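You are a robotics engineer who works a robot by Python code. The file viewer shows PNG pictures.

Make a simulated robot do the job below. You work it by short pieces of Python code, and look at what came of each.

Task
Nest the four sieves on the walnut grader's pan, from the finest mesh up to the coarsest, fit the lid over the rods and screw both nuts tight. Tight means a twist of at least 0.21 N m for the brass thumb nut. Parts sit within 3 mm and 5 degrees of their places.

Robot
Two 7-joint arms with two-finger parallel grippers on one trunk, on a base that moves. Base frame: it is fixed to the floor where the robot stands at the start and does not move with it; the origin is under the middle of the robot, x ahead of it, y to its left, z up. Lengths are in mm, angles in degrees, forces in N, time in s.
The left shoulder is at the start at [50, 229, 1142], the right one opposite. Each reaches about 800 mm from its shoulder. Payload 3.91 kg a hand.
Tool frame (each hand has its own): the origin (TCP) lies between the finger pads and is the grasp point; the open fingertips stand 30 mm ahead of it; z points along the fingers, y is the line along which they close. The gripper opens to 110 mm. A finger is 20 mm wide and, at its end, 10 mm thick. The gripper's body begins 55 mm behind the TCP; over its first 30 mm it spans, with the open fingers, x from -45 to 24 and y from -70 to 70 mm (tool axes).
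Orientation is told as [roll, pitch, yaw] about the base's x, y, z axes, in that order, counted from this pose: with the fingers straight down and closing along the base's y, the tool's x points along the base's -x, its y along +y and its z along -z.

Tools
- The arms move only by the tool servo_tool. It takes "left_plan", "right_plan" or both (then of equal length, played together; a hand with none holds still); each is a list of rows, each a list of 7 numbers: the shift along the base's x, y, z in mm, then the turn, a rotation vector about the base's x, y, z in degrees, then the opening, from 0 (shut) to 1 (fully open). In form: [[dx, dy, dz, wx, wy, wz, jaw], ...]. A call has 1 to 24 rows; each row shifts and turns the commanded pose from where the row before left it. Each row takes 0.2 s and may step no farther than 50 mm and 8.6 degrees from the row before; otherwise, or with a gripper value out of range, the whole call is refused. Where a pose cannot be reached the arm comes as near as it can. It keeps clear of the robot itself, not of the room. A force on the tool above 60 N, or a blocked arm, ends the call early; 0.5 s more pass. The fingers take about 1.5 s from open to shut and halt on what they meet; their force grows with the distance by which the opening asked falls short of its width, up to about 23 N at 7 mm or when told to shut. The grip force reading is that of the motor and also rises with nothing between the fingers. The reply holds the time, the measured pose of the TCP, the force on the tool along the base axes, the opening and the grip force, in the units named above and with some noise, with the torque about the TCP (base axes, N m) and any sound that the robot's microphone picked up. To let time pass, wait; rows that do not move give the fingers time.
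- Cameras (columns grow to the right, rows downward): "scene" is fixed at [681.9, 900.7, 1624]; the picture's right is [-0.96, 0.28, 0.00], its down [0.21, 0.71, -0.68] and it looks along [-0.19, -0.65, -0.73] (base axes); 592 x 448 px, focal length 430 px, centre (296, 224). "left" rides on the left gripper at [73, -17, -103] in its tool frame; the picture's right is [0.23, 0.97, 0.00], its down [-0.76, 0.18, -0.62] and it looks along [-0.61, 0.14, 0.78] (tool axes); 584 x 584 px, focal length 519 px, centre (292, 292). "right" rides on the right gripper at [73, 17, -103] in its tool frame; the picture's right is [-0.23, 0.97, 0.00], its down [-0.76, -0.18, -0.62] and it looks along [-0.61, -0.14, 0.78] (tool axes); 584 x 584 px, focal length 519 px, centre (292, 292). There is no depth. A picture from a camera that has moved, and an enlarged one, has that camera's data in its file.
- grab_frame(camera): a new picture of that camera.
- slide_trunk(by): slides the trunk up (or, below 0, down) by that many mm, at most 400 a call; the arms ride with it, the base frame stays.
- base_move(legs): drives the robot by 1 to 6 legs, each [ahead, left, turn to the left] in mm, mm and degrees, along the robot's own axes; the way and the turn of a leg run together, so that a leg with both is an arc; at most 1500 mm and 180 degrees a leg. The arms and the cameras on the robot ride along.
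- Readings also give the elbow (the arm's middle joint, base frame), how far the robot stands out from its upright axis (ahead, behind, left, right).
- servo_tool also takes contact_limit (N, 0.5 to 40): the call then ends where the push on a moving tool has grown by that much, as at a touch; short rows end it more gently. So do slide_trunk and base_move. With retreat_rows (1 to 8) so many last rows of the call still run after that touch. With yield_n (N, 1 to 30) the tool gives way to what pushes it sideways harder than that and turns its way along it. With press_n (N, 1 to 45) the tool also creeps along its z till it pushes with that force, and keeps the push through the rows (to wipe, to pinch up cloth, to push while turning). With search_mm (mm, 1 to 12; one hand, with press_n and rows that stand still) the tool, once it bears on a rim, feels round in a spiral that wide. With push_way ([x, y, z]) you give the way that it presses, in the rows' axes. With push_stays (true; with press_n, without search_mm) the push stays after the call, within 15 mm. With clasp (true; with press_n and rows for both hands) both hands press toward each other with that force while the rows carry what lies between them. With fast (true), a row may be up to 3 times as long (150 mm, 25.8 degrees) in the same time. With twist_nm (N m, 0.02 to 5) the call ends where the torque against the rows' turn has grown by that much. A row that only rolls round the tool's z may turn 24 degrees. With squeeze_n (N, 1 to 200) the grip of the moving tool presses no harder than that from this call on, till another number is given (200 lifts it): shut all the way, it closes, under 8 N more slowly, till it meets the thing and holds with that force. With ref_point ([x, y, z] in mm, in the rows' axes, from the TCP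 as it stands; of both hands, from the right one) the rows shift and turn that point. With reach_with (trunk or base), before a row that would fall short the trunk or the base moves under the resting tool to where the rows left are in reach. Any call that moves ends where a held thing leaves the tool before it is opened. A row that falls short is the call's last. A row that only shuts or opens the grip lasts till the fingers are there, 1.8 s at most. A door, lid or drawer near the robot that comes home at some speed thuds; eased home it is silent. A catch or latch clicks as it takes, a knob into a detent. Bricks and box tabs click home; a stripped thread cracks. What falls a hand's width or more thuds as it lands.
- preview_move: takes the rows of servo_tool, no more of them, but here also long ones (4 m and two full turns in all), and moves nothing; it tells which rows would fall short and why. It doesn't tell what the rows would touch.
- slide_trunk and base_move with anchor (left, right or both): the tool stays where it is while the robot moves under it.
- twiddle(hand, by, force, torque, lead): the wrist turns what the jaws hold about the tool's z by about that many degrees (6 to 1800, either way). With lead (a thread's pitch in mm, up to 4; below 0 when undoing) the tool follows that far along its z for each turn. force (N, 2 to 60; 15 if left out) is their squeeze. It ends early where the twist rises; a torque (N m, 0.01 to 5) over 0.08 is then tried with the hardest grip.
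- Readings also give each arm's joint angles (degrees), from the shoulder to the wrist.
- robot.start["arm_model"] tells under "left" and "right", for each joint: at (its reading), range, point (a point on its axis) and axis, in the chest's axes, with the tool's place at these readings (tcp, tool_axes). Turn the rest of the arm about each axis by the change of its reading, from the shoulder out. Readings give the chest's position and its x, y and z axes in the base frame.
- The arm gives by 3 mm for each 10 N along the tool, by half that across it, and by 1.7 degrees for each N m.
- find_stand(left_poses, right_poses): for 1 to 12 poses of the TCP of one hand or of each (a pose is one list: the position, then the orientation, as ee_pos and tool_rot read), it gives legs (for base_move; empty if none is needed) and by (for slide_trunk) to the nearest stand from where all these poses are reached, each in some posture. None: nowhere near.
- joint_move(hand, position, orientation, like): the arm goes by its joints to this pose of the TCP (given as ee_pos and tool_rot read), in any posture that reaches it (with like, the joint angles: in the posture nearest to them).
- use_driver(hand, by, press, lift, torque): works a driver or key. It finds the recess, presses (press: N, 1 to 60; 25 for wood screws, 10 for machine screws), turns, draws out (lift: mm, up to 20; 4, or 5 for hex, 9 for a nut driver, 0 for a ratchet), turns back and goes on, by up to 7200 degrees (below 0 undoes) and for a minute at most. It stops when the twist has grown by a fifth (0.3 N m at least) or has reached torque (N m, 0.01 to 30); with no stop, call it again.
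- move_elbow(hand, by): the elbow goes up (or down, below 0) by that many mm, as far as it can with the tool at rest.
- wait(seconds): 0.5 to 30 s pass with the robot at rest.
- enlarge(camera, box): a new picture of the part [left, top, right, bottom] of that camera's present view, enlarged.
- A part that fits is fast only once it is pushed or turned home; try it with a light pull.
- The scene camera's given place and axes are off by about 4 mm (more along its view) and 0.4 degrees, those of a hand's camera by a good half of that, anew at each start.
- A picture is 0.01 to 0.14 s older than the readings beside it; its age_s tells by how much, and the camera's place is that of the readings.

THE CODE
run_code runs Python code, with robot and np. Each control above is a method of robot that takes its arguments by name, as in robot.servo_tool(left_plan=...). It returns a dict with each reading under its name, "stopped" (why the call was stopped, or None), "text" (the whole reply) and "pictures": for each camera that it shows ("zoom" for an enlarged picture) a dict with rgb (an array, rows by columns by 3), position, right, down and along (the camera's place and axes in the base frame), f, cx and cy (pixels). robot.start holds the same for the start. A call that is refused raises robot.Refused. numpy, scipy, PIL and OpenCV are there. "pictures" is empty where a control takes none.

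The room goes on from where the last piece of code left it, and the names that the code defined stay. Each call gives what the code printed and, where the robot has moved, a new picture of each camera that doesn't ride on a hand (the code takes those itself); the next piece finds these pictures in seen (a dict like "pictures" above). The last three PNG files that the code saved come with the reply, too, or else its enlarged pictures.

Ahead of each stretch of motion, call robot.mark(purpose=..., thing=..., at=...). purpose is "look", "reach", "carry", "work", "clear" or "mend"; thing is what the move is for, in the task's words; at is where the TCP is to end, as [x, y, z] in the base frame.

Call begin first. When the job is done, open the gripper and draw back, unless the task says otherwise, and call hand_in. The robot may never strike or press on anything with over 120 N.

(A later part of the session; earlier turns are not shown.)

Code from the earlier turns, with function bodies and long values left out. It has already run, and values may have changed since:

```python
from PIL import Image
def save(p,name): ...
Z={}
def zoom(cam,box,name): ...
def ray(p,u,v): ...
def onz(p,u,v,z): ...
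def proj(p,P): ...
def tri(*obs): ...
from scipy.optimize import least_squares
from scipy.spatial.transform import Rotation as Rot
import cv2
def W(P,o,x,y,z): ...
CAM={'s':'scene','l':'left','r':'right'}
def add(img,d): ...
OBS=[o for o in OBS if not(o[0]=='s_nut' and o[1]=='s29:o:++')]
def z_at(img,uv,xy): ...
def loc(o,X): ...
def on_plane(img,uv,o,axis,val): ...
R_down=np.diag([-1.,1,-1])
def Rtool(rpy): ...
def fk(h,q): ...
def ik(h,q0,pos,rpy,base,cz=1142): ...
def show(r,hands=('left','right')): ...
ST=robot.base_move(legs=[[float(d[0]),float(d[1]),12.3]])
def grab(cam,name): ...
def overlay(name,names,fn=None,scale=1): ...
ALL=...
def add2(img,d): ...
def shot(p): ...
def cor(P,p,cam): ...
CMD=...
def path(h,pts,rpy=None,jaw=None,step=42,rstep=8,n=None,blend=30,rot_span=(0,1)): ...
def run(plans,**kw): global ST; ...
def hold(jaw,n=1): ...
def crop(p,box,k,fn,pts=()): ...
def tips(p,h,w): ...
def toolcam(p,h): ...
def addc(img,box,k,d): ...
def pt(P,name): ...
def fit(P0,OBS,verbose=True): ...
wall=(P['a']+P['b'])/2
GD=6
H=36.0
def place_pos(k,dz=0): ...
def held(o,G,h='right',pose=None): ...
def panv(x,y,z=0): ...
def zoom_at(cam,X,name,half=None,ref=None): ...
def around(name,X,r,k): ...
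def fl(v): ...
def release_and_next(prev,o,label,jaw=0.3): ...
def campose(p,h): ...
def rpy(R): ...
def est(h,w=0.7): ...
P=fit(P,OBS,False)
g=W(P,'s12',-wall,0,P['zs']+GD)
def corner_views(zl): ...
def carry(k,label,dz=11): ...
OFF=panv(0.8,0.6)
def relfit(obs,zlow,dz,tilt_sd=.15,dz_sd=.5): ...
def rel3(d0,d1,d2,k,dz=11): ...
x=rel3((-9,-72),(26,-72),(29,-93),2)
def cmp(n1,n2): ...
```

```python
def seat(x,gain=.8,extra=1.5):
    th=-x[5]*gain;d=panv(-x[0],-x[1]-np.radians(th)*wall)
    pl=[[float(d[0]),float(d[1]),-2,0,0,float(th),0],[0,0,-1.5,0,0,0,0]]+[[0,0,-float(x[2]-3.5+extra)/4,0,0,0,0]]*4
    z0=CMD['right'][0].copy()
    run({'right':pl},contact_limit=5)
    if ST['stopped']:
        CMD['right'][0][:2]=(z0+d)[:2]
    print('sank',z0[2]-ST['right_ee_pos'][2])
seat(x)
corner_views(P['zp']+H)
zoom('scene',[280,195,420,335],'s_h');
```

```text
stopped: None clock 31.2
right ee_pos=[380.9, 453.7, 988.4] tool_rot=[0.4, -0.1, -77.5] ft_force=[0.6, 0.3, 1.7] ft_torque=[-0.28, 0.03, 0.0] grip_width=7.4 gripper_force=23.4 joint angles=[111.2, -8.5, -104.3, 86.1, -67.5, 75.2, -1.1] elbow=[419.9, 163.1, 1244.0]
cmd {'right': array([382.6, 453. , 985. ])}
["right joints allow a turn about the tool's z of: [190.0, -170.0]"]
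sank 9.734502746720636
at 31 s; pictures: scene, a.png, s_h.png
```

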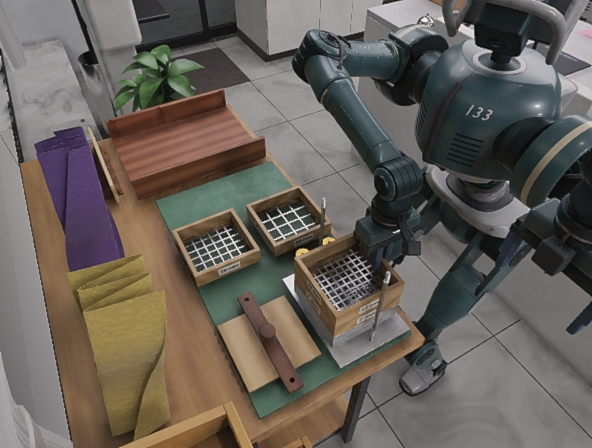

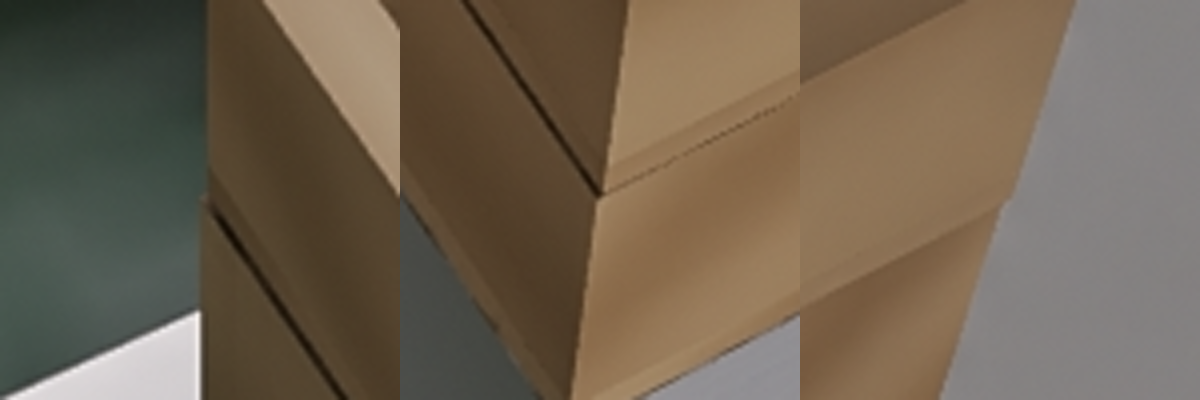

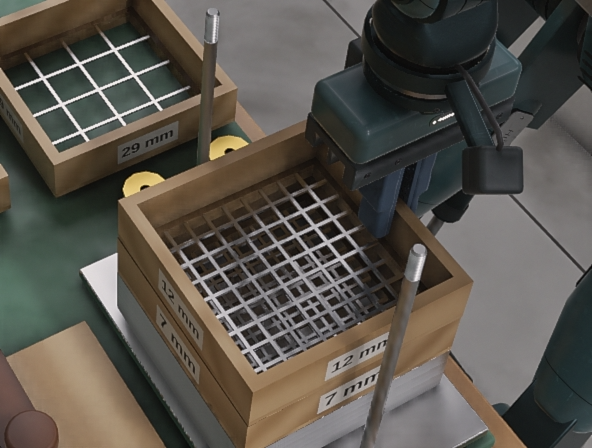

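```python
def release_and_next(prev,o,label,jaw=0.24):
    c=CMD['right'][0]
    robot.mark(purpose='clear',thing=prev,at=fl([c[0],c[1],1145]))
    run({'right':hold(jaw)})
    g=W(P,o,-wall,0,P['zs']+GD)
    robot.mark(purpose='reach',thing=label,at=fl(g))
    pl=path('right',[[c[0],c[1],1145],W(P,'pan',-64,-135,1145),g+[0,0,130],g+[0,0,54]],[0.0,0.0,P[o+'_t']-90],jaw=jaw,blend=60)
    pv=robot.preview_move(right_plan=pl)['text'];print(len(pl),pv)
    X=CMD['right'][0].copy()
    for row in pl: X=X+row[:3];print(loc('pan',X).round().astype(int),end=' ')
    if 'every row' in pv: run({'right':pl})
release_and_next('12 mm sieve','s19','19 mm sieve')
est('right',.3)
grab('right','r10');overlay('r10',[n for n in ALL if n[:3] in('s19','s29')],scale=2)
zoom('scene',[280,195,420,335],'s_k2');
```

```text
stopped: None clock 32.6
right ee_pos=[380.8, 453.7, 988.5] tool_rot=[0.4, 0.0, -77.5] ft_force=[-0.2, -0.7, -0.1] ft_torque=[-0.01, 0.01, -0.01] grip_width=26.7 gripper_force=0.1 joint angles=[111.2, -8.4, -104.3, 86.1, -67.5, 75.2, -1.2] elbow=[419.9, 163.1, 1244.0]
cmd {'right': array([382.6, 453. , 985. ])}
["right joints allow a turn about the tool's z of: [190.0, -170.0]"]
16 every row is in reach
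[-70   1 998] [ -70    1 1028] [ -70    1 1068] [ -70   -2 1108] [ -69  -26 1138] [ -67  -65 1145] [ -63 -104 1143] [ -47 -140 1134] [ -22 -166 1118] [   6 -188 1100] [  34 -209 1082] [  63 -231 1064] [  89 -250 1041] [ 103 -261 1006] [ 103 -261  976] [ 103 -261  962] stopped: None clock 36.2
right ee_pos=[610.1, 234.9, 961.9] tool_rot=[0.2, -0.1, -76.9] ft_force=[-0.9, 0.6, -0.3] ft_torque=[0.03, 0.01, 0.0] grip_width=26.7 gripper_force=0.1 joint angles=[101.7, 26.6, -106.4, 79.4, -77.7, 81.1, -40.4] elbow=[453.6, -19.7, 1195.6]
cmd {'right': array([609.3, 235.3, 962.4])}
["right joints allow a turn about the tool's z of: [220.0, -130.0]"]
cam [609.6 234.5 961.8] [  0.18  -0.09 -76.87] read [610.1, 234.9, 961.9] [0.2, -0.1, -76.9] cmd [609.3 235.3 962.4] [  0.     0.   -76.84]
at 36 s; pictures: scene, r10.png, s_k2.png
```

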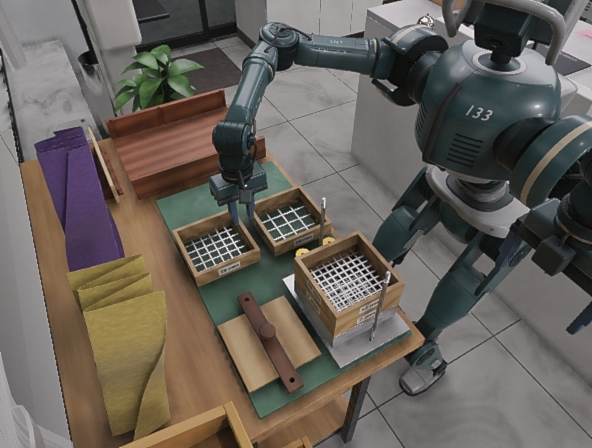

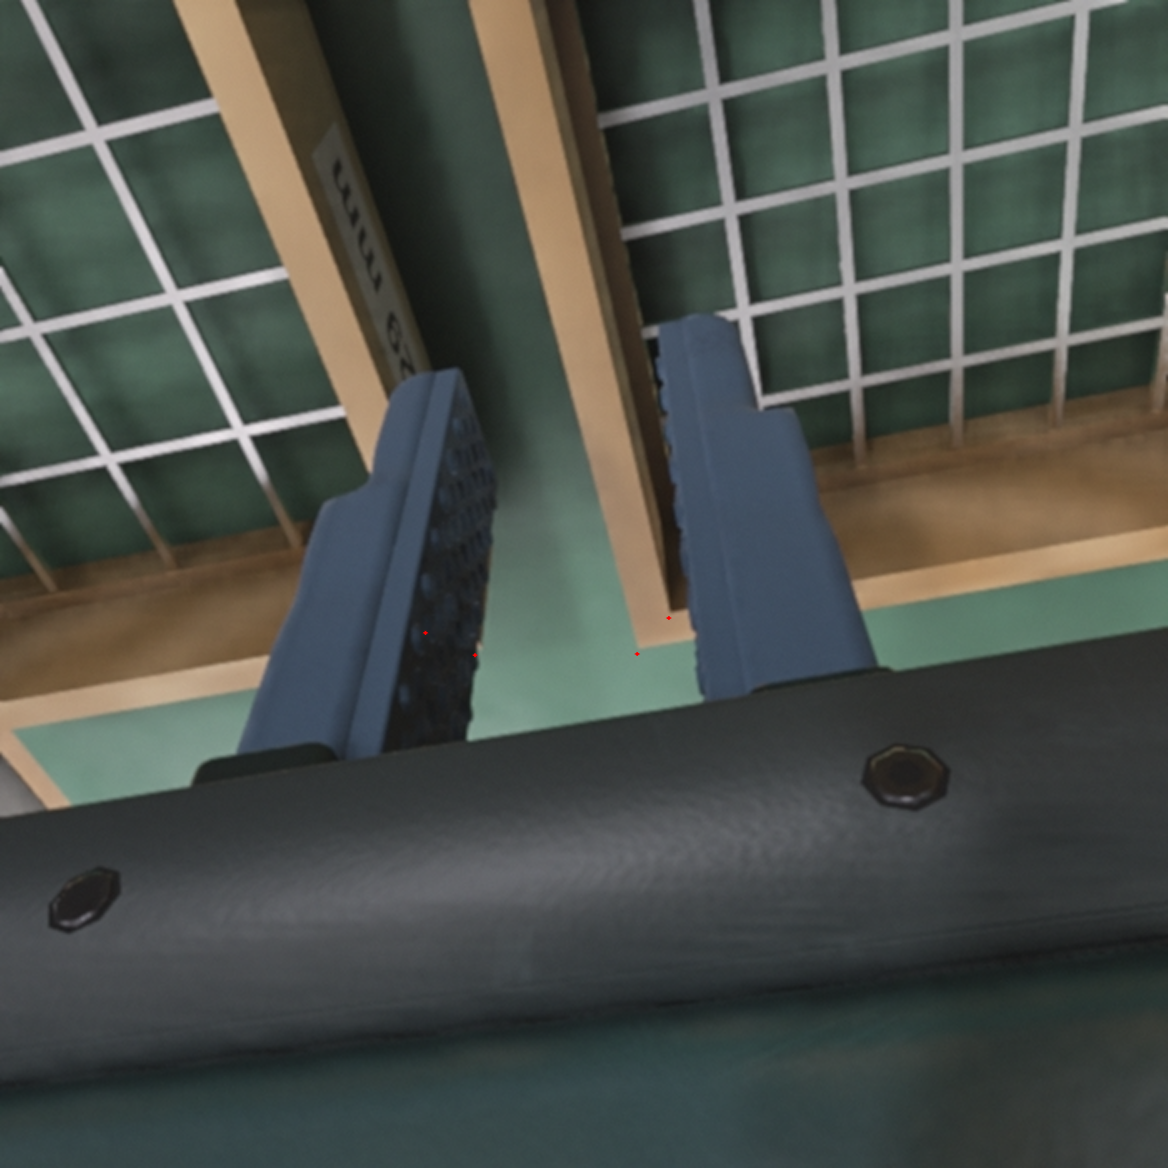

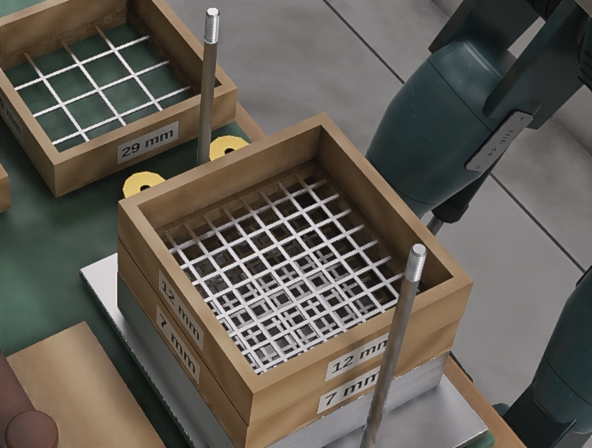

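```python
add2('r10',{'s19:i:--':(670,611),'s19:o:--':(638,647),'s19:i:--|s19:i:-+':(530,2),'s19:o:--|s19:o:-+':(468,2),'s19:i:--|s19:i:+-':(1165,527),'s19:o:--|s19:o:+-':(1165,560),'s29:i:+-|s29:i:++':(174,2),'s29:o:+-|s29:o:++':(234,2)})
P=fit(P,OBS,False)
g=W(P,'s19',-wall,0,P['zs']+GD);print(g,P['s19_t'])
run({'right':path('right',[g],[0,0,P['s19_t']-90],jaw=0.24,step=22)+hold(0)+hold(0)})
est('right',0)
grab('right','r11')
assert 6.5<ST['right_grip_width']<8.5 and not ST['stopped']
OFF=panv(0.4,0.6)
carry(3,'19 mm sieve')
est('right',0)
corner_views(P['zp']+2*H)
zoom('scene',[280,185,420,325],'s_h');
```

```text
[609.78585837 235.08711514 907.45712335] 13.062907026168817
stopped: None clock 38.2
right ee_pos=[610.2, 234.5, 908.7] tool_rot=[0.1, -0.2, -76.9] ft_force=[-0.3, -0.4, 0.2] ft_torque=[-0.01, 0.01, 0.01] grip_width=7.4 gripper_force=22.9 joint angles=[96.4, 26.1, -108.2, 78.7, -81.2, 76.1, -40.0] elbow=[460.1, -16.5, 1169.9]
cmd {'right': array([609.8, 235.1, 907.5])}
["right joints allow a turn about the tool's z of: [220.0, -130.0]"]
cam [610.7 234.3 908. ] [  0.14  -0.16 -77.  ] read [610.2, 234.5, 908.7] [0.1, -0.2, -76.9] cmd [609.8 235.1 907.5] [  0.     0.   -76.94]
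19 every row is in reach
[ 103 -262  920] [ 103 -262  949] [ 103 -262  987] [  99 -260 1024] [  85 -257 1059] [  64 -251 1091] [  42 -245 1121] [  20 -234 1149] [   0 -208 1167] [ -13 -172 1171] [ -25 -136 1172] [ -37 -100 1174] [ -49  -64 1175] [ -61  -28 1174] [ -69   -3 1150] [ -70    1 1113] [ -70    1 1075] [ -70    1 1046] [ -70    1 1033] stopped: None clock 42.5
right ee_pos=[381.7, 452.5, 1035.3] tool_rot=[0.1, 0.1, -77.0] ft_force=[-0.4, 0.4, -1.3] ft_torque=[-0.03, 0.15, 0.02] grip_width=7.4 gripper_force=22.7 joint angles=[115.7, -7.7, -101.0, 84.2, -62.7, 79.4, -3.9] elbow=[410.5, 157.7, 1273.6]
cmd {'right': array([ 382.9,  452.6, 1033.4])}
["right joints allow a turn about the tool's z of: [200.0, -170.0]"]
cam [ 382.7  452.3 1034.9] [ 3.000e-02 -5.000e-02 -7.699e+01] read [381.7, 452.5, 1035.3] [0.1, 0.1, -77.0] cmd [ 382.9  452.6 1033.4] [  0.25   0.   -77.32]
at 42 s; pictures: scene, r11.png, a.png, s_h.png
```

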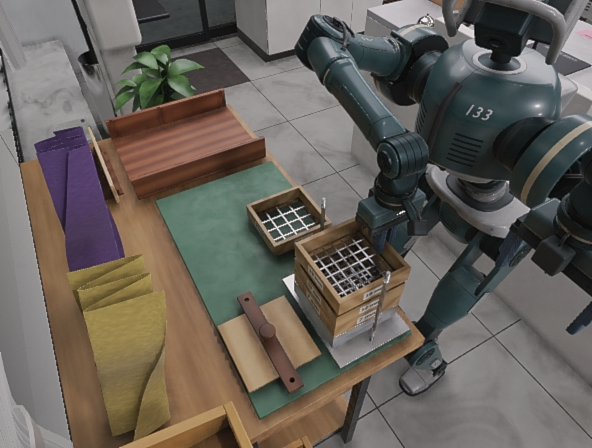

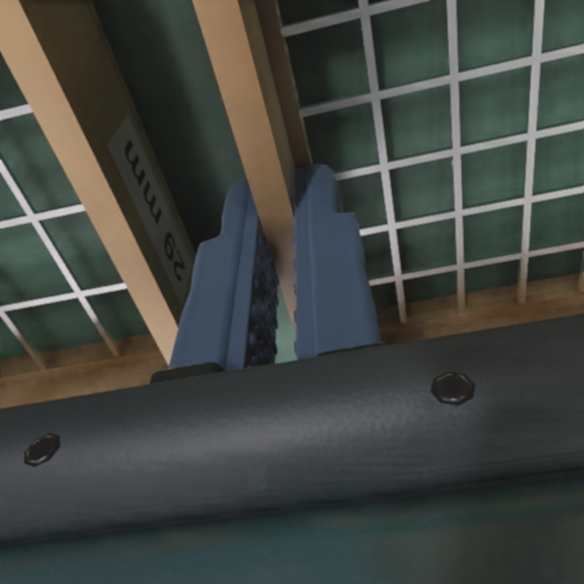

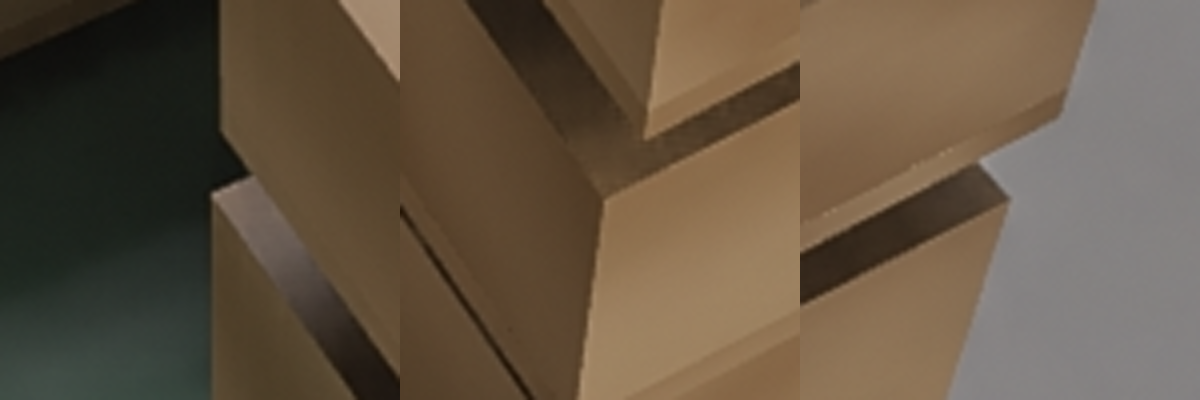

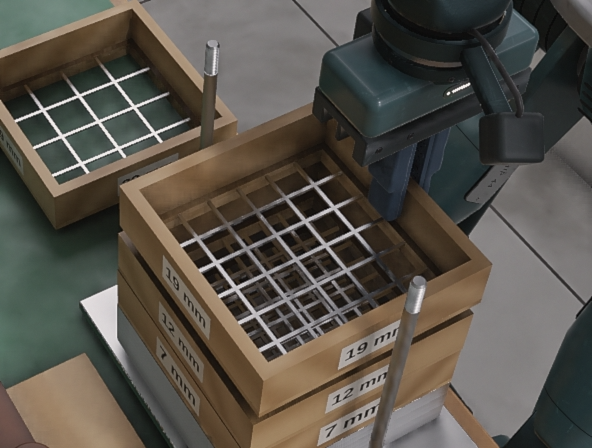

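```python
x=rel3((8,-65),(40,-61),(50,-82),3,11)
grab('right','r12')
for n in('r6','r9','r12'):
    im=np.asarray(Z[n]['rgb']).astype(float)
    print(n,im[10:14,160:205].mean(0)[:,0].round().astype(int))
Image.fromarray(np.hstack([cv2.resize(np.asarray(Z[n]['rgb']).astype(np.uint8)[:200,150:270],None,fx=3,fy=3,interpolation=cv2.INTER_CUBIC) for n in('r6','r9','r12')])).save('a.png')
```

```text
dx dy dz rx ry rz [-0.12  1.93 11.58  0.02  0.06  0.51] sd [0.21 0.24 0.39 0.11 0.11 0.07] [ 0.8  0.2  0.4 -0.1 -1.2  0.2  0.2  0.4  1.2]
r6 [131 130 130 129 129 134 143 156 167 172 173 170 164 160 156 157 156 157
 158 158 158 159 160 160 160 159 157 158 157 157 157 157 157 156 156 151
 138 125 120 120 120 120 120 119 120]
r9 [126 126 126 126 126 126 126 126 126 126 126 126 126 126 127 126 126 127
 127 126 125 125 124 123 121 120 120 119 119 120 127 141 155 166 166 154
 135 124 121 121 122 122 122 123 122]
r12 [ 42  46  50  60  77  99 116 123 122 121 120 120 120 120 120 120 120 120
 120 121 121 121 120 120 119 118 117 116 116 116 116 115 114 114 116 117
 119 120 121 122 122 121 121 121 120]
at 42 s; pictures: r12.png, a.png
```

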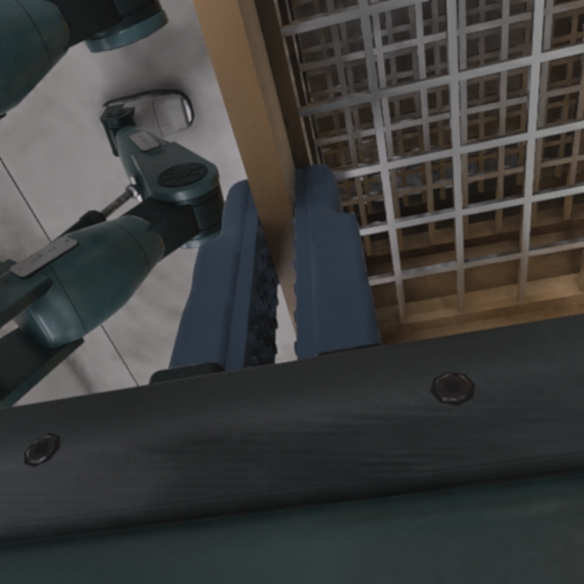

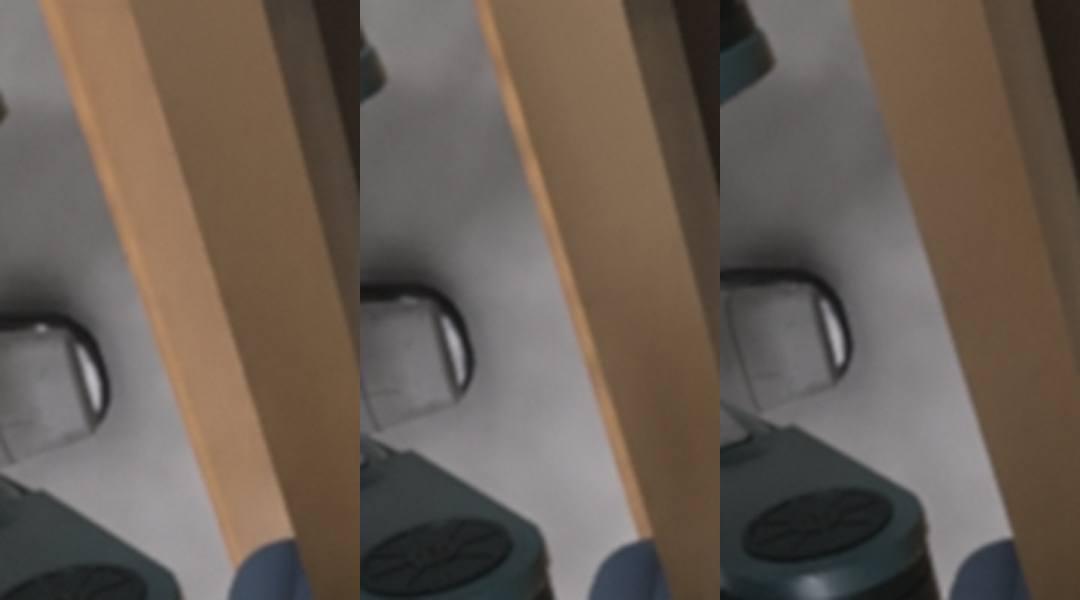

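```python
seat(np.array([-0.6,1.8,11.3,0,0,0.51]),extra=1.2)
est('right',0)
corner_views(P['zp']+2*H)
zoom('scene',[280,185,420,325],'s_h');
```

```text
stopped: stopped in row 6 (right hand): the force on the tool changed by as much as was asked; the commanded pose now lies on the row's line, as far along as the tool got clock 44.5
right ee_pos=[383.7, 450.9, 1025.5] tool_rot=[0.8, 0.3, -77.6] ft_force=[-0.6, 0.3, -1.6] ft_torque=[-0.02, 0.14, -0.03] grip_width=7.4 gripper_force=23.1 joint angles=[115.2, -7.3, -101.9, 85.8, -64.0, 77.7, -2.4] elbow=[414.1, 155.2, 1267.4]
cmd {'right': array([ 383.7,  450.9, 1025.5])}
["right joints allow a turn about the tool's z of: [190.0, -170.0]", "stopped in row 6 (right hand): the force on the tool changed by as much as was asked; the commanded pose now lies on the row's line, as far along as the tool got"]
sank 7.86682254404991
cam [ 381.6  450.7 1024.7] [  0.6    0.32 -77.53] read [383.7, 450.9, 1025.5] [0.8, 0.3, -77.6] cmd [ 383.8  451.4 1025.5] [  0.8   0.3 -77.6]
at 44 s; pictures: scene, a.png, s_h.png
```

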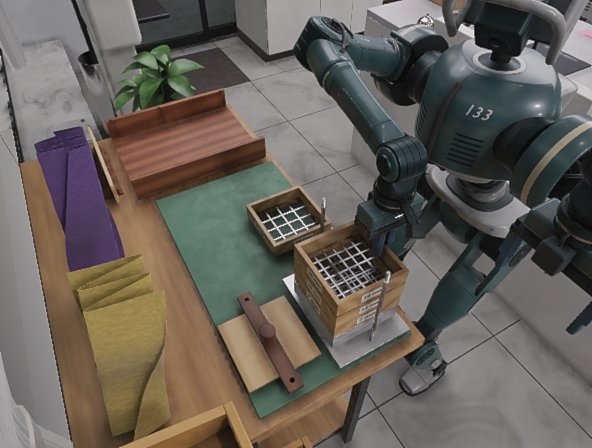

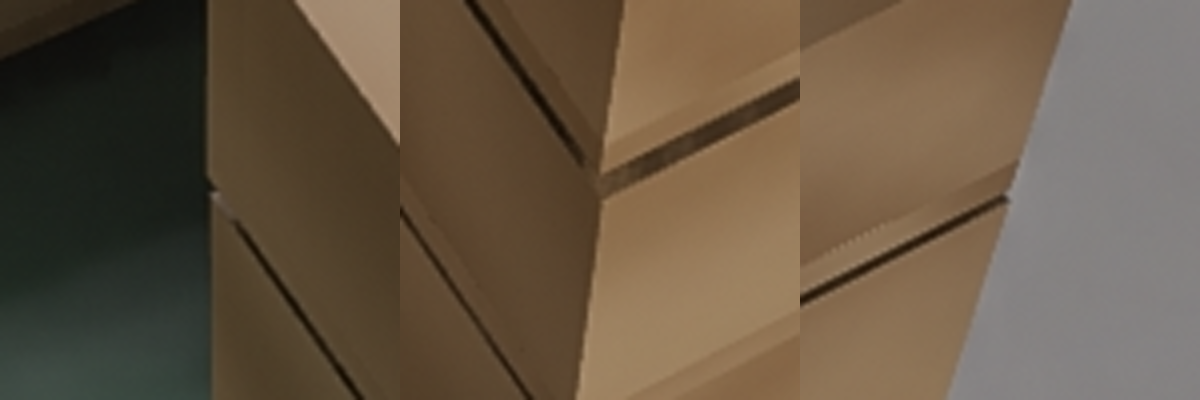

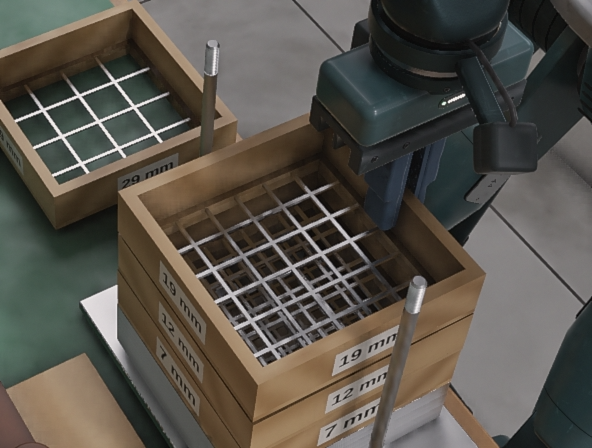

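```python
c=CMD['right'][0]
run({'right':path('right',[c+[0,0,-1.5]],[0.3,0.1,-77.5],n=1)+hold(0)})
robot.mark(purpose='clear',thing='19 mm sieve',at=fl([c[0],c[1],1095]))
run({'right':hold(0.24)})
g=W(P,'s29',-wall,0,P['zs']+GD)
robot.mark(purpose='reach',thing='29 mm sieve',at=fl(g))
pl=path('right',[[c[0],c[1],1100],W(P,'pan',-76,-150,1090),g+[0,0,125],g+[0,0,54]],[0,0,P['s29_t']-90],jaw=.24,blend=50,step=38)
pv=robot.preview_move(right_plan=pl)['text'];print(len(pl),pv)
def showpath(h,pl):
    X=CMD[h][0].copy()
    for row in pl: X=X+row[:3];print(loc('pan',X).round().astype(int),end=' ')
showpath('right',pl)
if 'every row' in pv: run({'right':pl})
est('right',.3)
grab('right','r13');overlay('r13',[n for n in ALL if n[:3] in('s29',)],scale=2)
corner_views(P['zp']+2*H)
```

```text
stopped: None clock 45.2
right ee_pos=[383.5, 451.7, 1024.5] tool_rot=[0.0, -0.1, -77.5] ft_force=[-0.2, -0.2, -1.1] ft_torque=[-0.02, 0.04, 0.0] grip_width=7.4 gripper_force=22.7 joint angles=[114.8, -7.5, -101.9, 84.9, -63.5, 78.3, -3.0] elbow=[413.1, 157.4, 1264.1]
cmd {'right': array([ 383.8,  451.4, 1024. ])}
["right joints allow a turn about the tool's z of: [190.0, -170.0]"]
stopped: None clock 46.0
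right ee_pos=[383.5, 451.8, 1024.5] tool_rot=[0.0, -0.1, -77.6] ft_force=[0.3, -0.6, -0.1] ft_torque=[0.03, -0.02, -0.02] grip_width=26.7 gripper_force=0.0 joint angles=[114.8, -7.5, -101.9, 84.9, -63.5, 78.3, -3.0] elbow=[413.1, 157.4, 1264.1]
cmd {'right': array([ 383.8,  451.4, 1024. ])}
["right joints allow a turn about the tool's z of: [190.0, -170.0]"]
13 every row is in reach
[ -70   -1 1036] [ -70   -1 1062] [ -70  -16 1091] [ -72  -50 1097] [ -73  -84 1094] [ -75 -119 1091] [ -76 -153 1083] [ -77 -185 1070] [ -78 -215 1054] [ -79 -242 1031] [ -79 -254  999] [ -79 -254  973] [ -79 -254  961] stopped: None clock 49.1
right ee_pos=[430.1, 202.1, 960.9] tool_rot=[-0.6, -0.1, -77.6] ft_force=[1.0, -0.5, -0.1] ft_torque=[0.02, -0.02, -0.02] grip_width=26.7 gripper_force=0.2 joint angles=[111.3, 39.4, -111.7, 123.9, -79.8, 74.9, -10.2] elbow=[424.9, -89.0, 1224.8]
cmd {'right': array([430.4, 202.4, 961.5])}
["right joints allow a turn about the tool's z of: [200.0, -160.0]"]
cam [431.  201.1 959.8] [ -0.61  -0.18 -77.58] read [430.1, 202.1, 960.9] [-0.6, -0.1, -77.6] cmd [430.4 202.4 961.5] [  0.     0.   -77.47]
at 49 s; pictures: scene, r13.png, a.png
```

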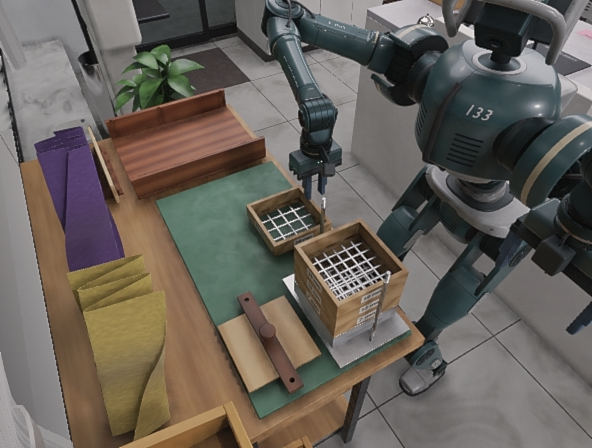

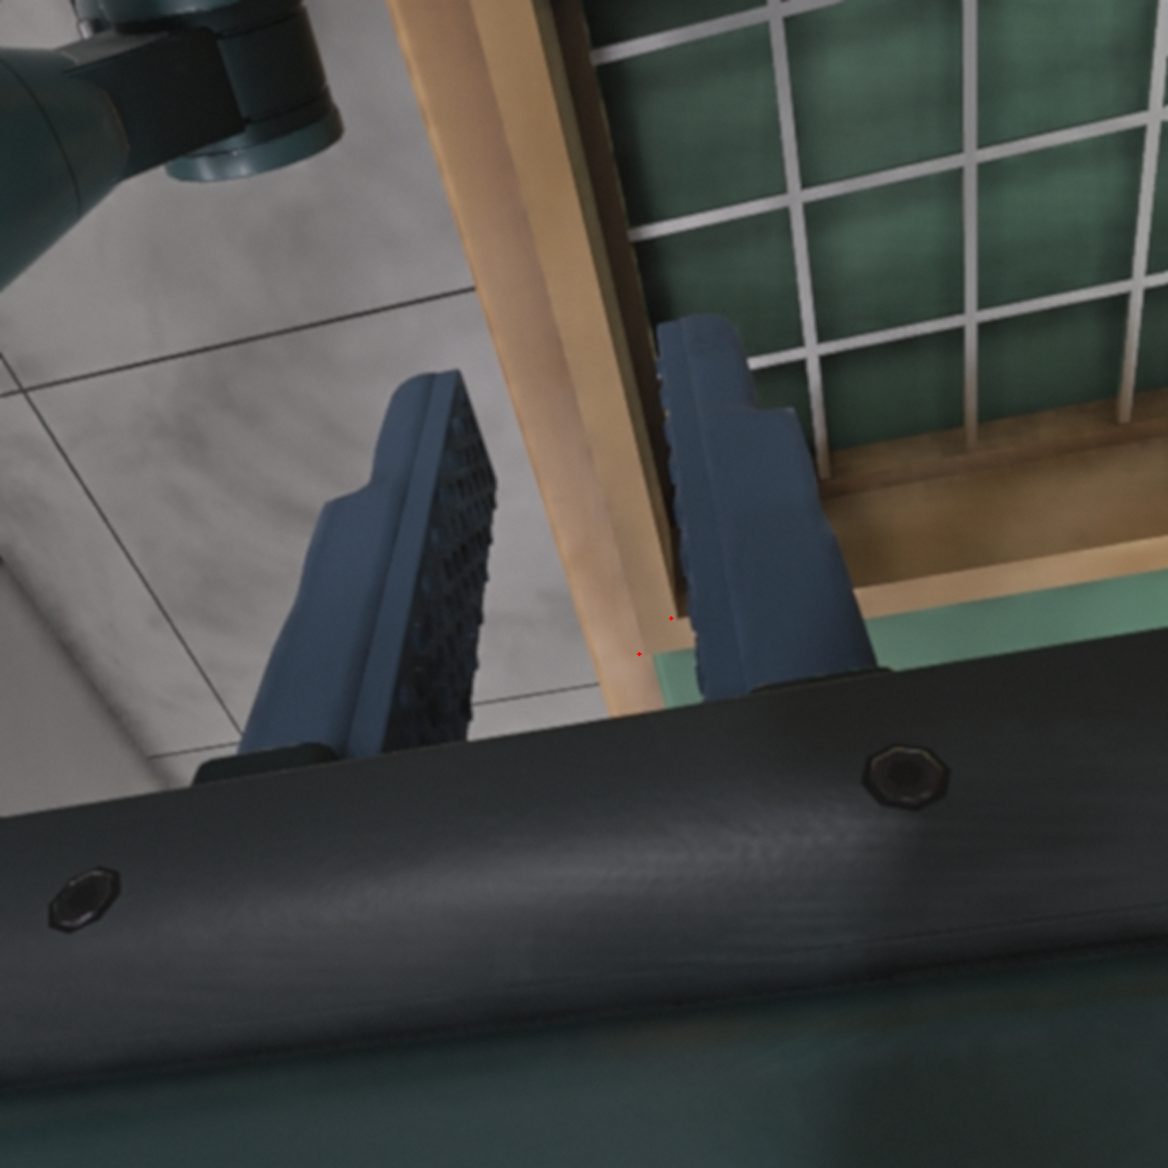

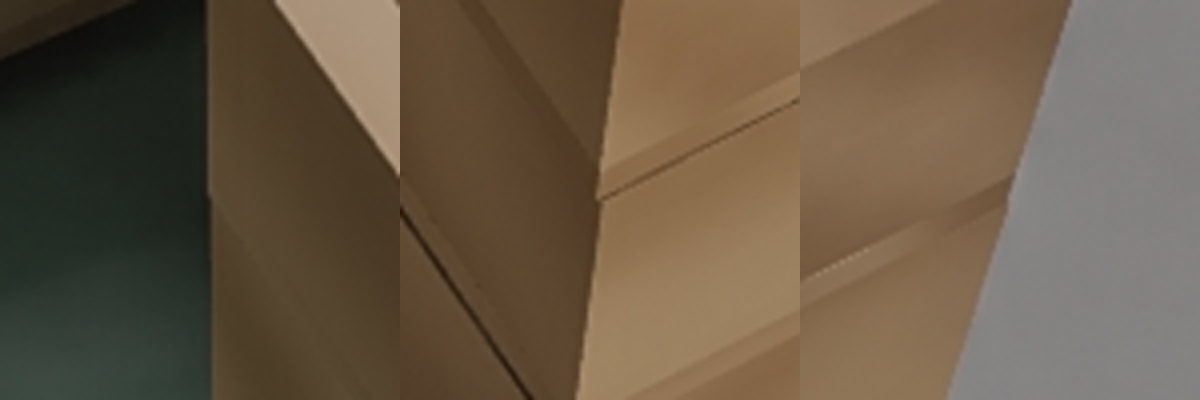

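```python
est('right',.6)
add2('r13',{'s29:i:--':(679,618),'s29:o:--':(646,655),'s29:i:--|s29:i:-+':(534,2),'s29:o:--|s29:o:-+':(470,2),'s29:i:--|s29:i:+-':(1165,537),'s29:o:--|s29:o:+-':(1165,570)})
P=fit(P,OBS,False)
g=W(P,'s29',-wall,0,P['zs']+GD);print(g,P['s29_t'])
run({'right':path('right',[g],[0,0,P['s29_t']-90],jaw=0.24,step=22)+hold(0)+hold(0)})
zg=est('right',0)[0][2]
grab('right','r14')
assert 6.5<ST['right_grip_width']<8.5 and not ST['stopped']
OFF=panv(0.4,0.0)
carry(4,'29 mm sieve')
print('dz',est('right',0)[0][2]-zg-151.8)
corner_views(P['zp']+3*H)
zoom('scene',[280,175,420,315],'s_h');
```

```text
cam [431.  201.1 959.8] [ -0.61  -0.18 -77.58] read [430.1, 202.1, 960.9] [-0.6, -0.1, -77.6] cmd [430.4 202.2 961.1] [-1.800e-01 -4.000e-02 -7.751e+01]
[430.63876085 202.3331165  907.57526997] 12.539810426907488
stopped: None clock 51.2
right ee_pos=[430.6, 204.5, 908.3] tool_rot=[-0.1, 0.1, -77.5] ft_force=[0.1, 0.3, 0.4] ft_torque=[-0.04, -0.01, 0.01] grip_width=7.6 gripper_force=22.6 joint angles=[105.0, 37.9, -115.5, 123.6, -88.8, 70.1, -7.4] elbow=[437.6, -81.3, 1196.8]
cmd {'right': array([430.6, 202.3, 907.6])}
["right joints allow a turn about the tool's z of: [180.0, -160.0]"]
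cam [430.1 202.9 906.8] [-8.000e-02  2.000e-02 -7.747e+01] read [430.6, 204.5, 908.3] [-0.1, 0.1, -77.5] cmd [430.6 202.3 907.6] [  0.     0.   -77.46]
17 every row is in reach
[ -79 -254  920] [ -79 -254  948] [ -79 -254  986] [ -79 -253 1024] [ -78 -250 1061] [ -77 -245 1098] [ -76 -238 1135] [ -74 -214 1163] [ -74 -178 1170] [ -73 -140 1172] [ -72 -102 1174] [ -72  -65 1175] [ -71  -27 1173] [ -70   -3 1148] [ -70    0 1110] [ -70    0 1082] [ -70    0 1069] stopped: None clock 55.0
right ee_pos=[381.6, 451.2, 1068.6] tool_rot=[0.0, -0.3, -76.9] ft_force=[0.0, 0.1, -1.2] ft_torque=[0.0, 0.12, -0.01] grip_width=7.7 gripper_force=22.9 joint angles=[120.5, -7.5, -100.5, 82.2, -57.8, 81.6, -6.3] elbow=[401.9, 155.6, 1294.1]
cmd {'right': array([ 383.3,  451.9, 1069.4])}
["right joints allow a turn about the tool's z of: [200.0, -170.0]"]
cam [ 383.7  450.6 1069.1] [ 2.000e-02 -3.700e-01 -7.697e+01] read [381.6, 451.2, 1068.6] [0.0, -0.3, -76.9] cmd [ 383.3  451.9 1069.4] [  0.25   0.   -77.32]
dz 9.480124912052304
at 55 s; pictures: scene, r14.png, a.png, s_h.png
```

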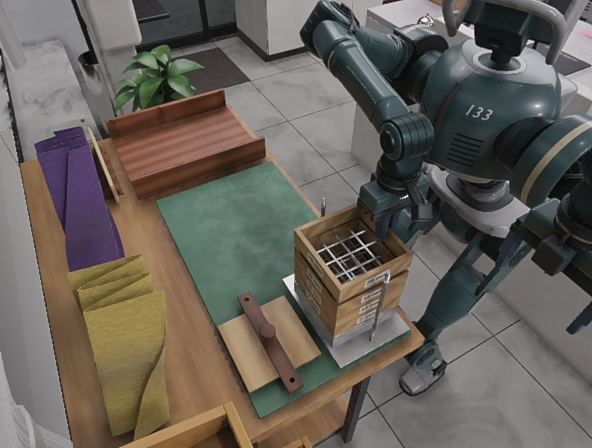

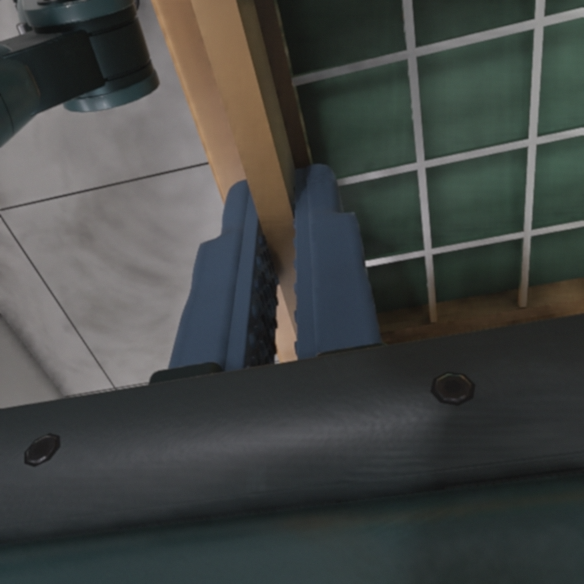

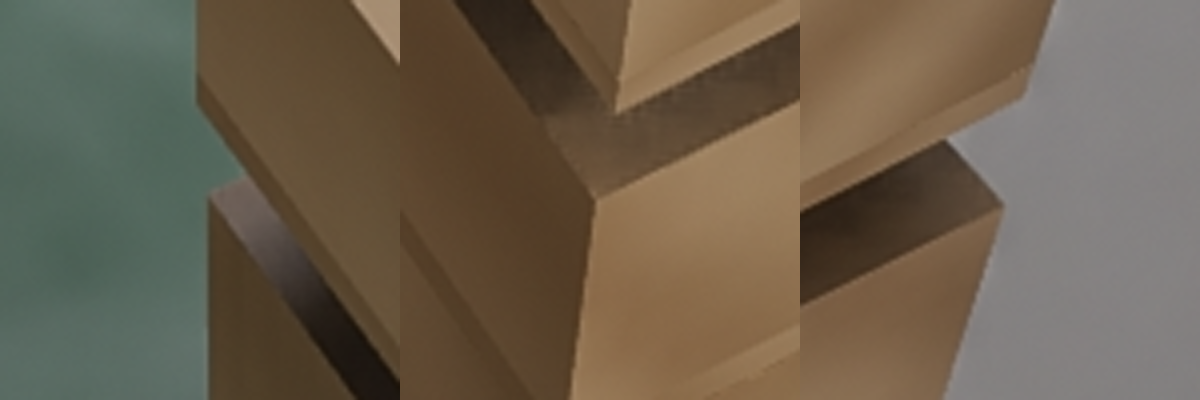

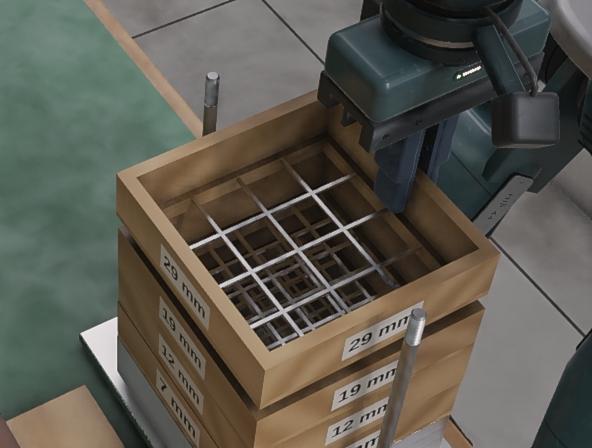

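```python
x=rel3((-12,-95),(20,-89),(20,-108),4,9.8)
rel3((-12,-95),(20,-89),(20,-108),4,11)
grab('right','r15')
Image.fromarray(np.vstack([cv2.resize(np.asarray(Z[n]['rgb']).astype(np.uint8)[260:360,370:584],None,fx=3,fy=3,interpolation=cv2.INTER_CUBIC) for n in('r8','r11','r14','r15')])).save('a.png')
```

```text
dx dy dz rx ry rz [-0.17 -1.25 10.56 -0.28 -0.02  0.62] sd [0.22 0.24 0.38 0.11 0.11 0.07] [ 0.9  1.5 -0.4 -1.2 -0.5  0.1 -1.9 -0.2  1.5]
dx dy dz rx ry rz [ 0.17 -0.86 11.24 -0.25 -0.05  0.62] sd [0.22 0.24 0.38 0.11 0.11 0.07] [ 0.2  1.1 -0.5 -1.   0.3  0.  -1.7 -0.3  0.5]
at 55 s; pictures: r15.png, a.png
```

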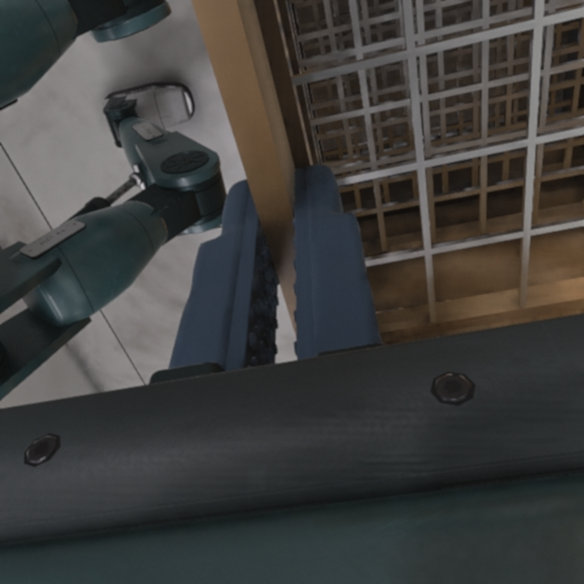

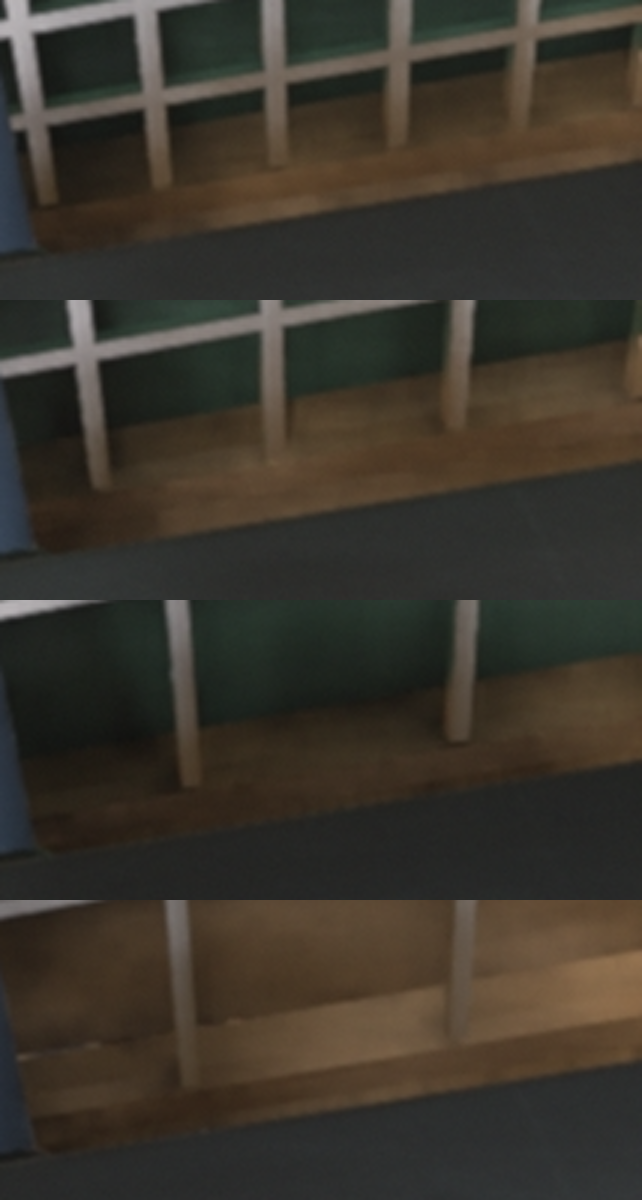

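```python
seat(np.array([-0.2,-1.05,10.7,0,0,0.6]),extra=1.0)
est('right',0)
corner_views(P['zp']+3*H)
zoom('scene',[280,175,420,315],'s_h');
```

```text
stopped: None clock 56.6
right ee_pos=[382.0, 454.0, 1060.0] tool_rot=[0.2, 0.2, -77.5] ft_force=[0.0, 0.5, 2.6] ft_torque=[-0.04, 0.09, 0.04] grip_width=7.7 gripper_force=22.5 joint angles=[119.7, -7.8, -101.2, 82.7, -58.5, 80.1, -5.3] elbow=[403.8, 156.7, 1287.4]
cmd {'right': array([ 383.1,  453.5, 1057.7])}
["right joints allow a turn about the tool's z of: [190.0, -170.0]"]
sank 9.44013788734901
cam [ 381.7  454.8 1058.7] [  0.13  -0.   -77.58] read [382.0, 454.0, 1060.0] [0.2, 0.2, -77.5] cmd [ 383.1  453.5 1057.7] [  0.25   0.   -77.8 ]
at 57 s; pictures: scene, a.png, s_h.png
```

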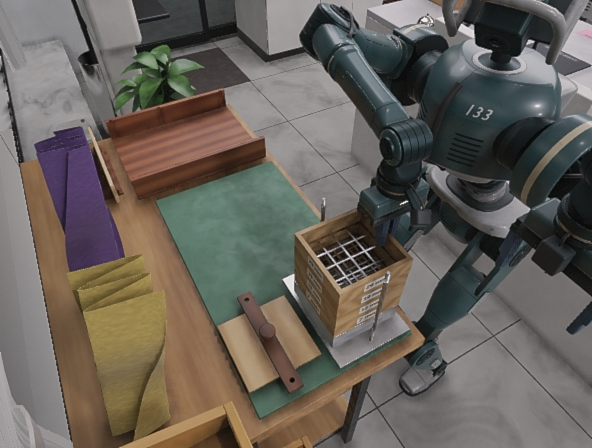

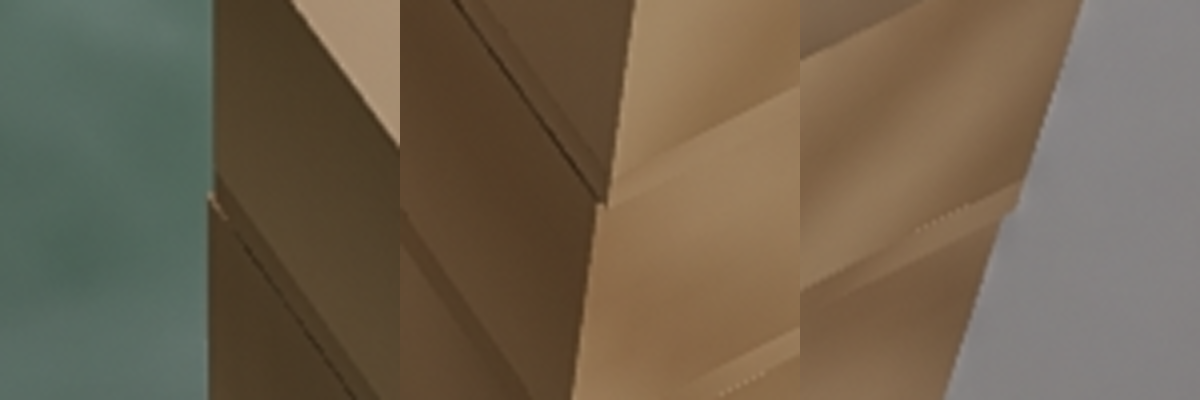

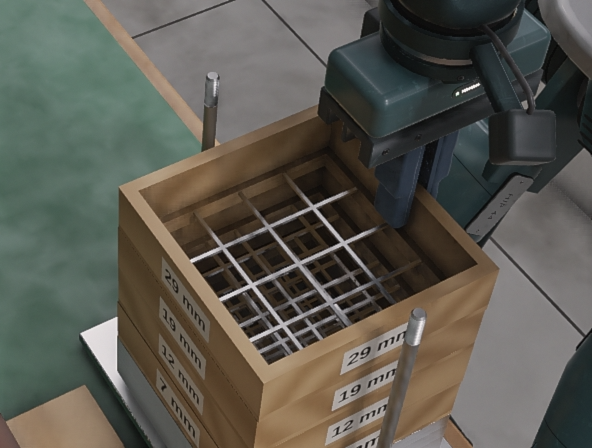

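```python
def wire(name,pose,segs,fn,scale=2):
    p=Z[name];c=cor(P,p,CAM[name[0]]);im=cv2.resize(np.ascontiguousarray(p['rgb']).astype(np.uint8),None,fx=scale,fy=scale,interpolation=cv2.INTER_CUBIC)
    for s in segs:
        uv=proj(c,pose[0]+np.array(s,float)@pose[1].T)*scale-.5
        cv2.polylines(im,[(uv*16).round().astype(np.int32)],False,(255,60,60),1,cv2.LINE_AA,4)
    Image.fromarray(im).save(fn)
def boxw(x0,x1,y0,y1,z0,z1):
    r=lambda z:[[x0,y0,z],[x1,y0,z],[x1,y1,z],[x0,y1,z],[x0,y0,z]]
    return [r(z0),r(z1)]+[[[x,y,z0],[x,y,z1]] for x in(x0,x1) for y in(y0,y1)]
def circ(r,z,c=(0,0)): return [[c[0]+r*np.cos(a),c[1]+r*np.sin(a),z] for a in np.linspace(0,2*np.pi,49)]
segs=boxw(-24,24,-70,70,-55,-105)+boxw(-45,-24,-20,20,-65,-115)+[circ(36,-110),circ(36,-135)]
wire('s_lh',(np.array([303.4,372.1,1162.5]),Rtool([0,0,.1])),segs,'a.png')
wire('s_rh',(np.array([347.7,55.3,1209]),Rtool([0,0,0])),segs,'b.png')
zoom('scene',[290,70,490,250],'s_rh2')
wire('s_rh2',(np.array([382,454.3,1059.3]),Rtool([.2,.1,-77.5])),segs+boxw(62,95,0,34,-88,-128),'c.png')
```

```text
at 57 s; pictures: b.png, s_rh2.png, c.png
```

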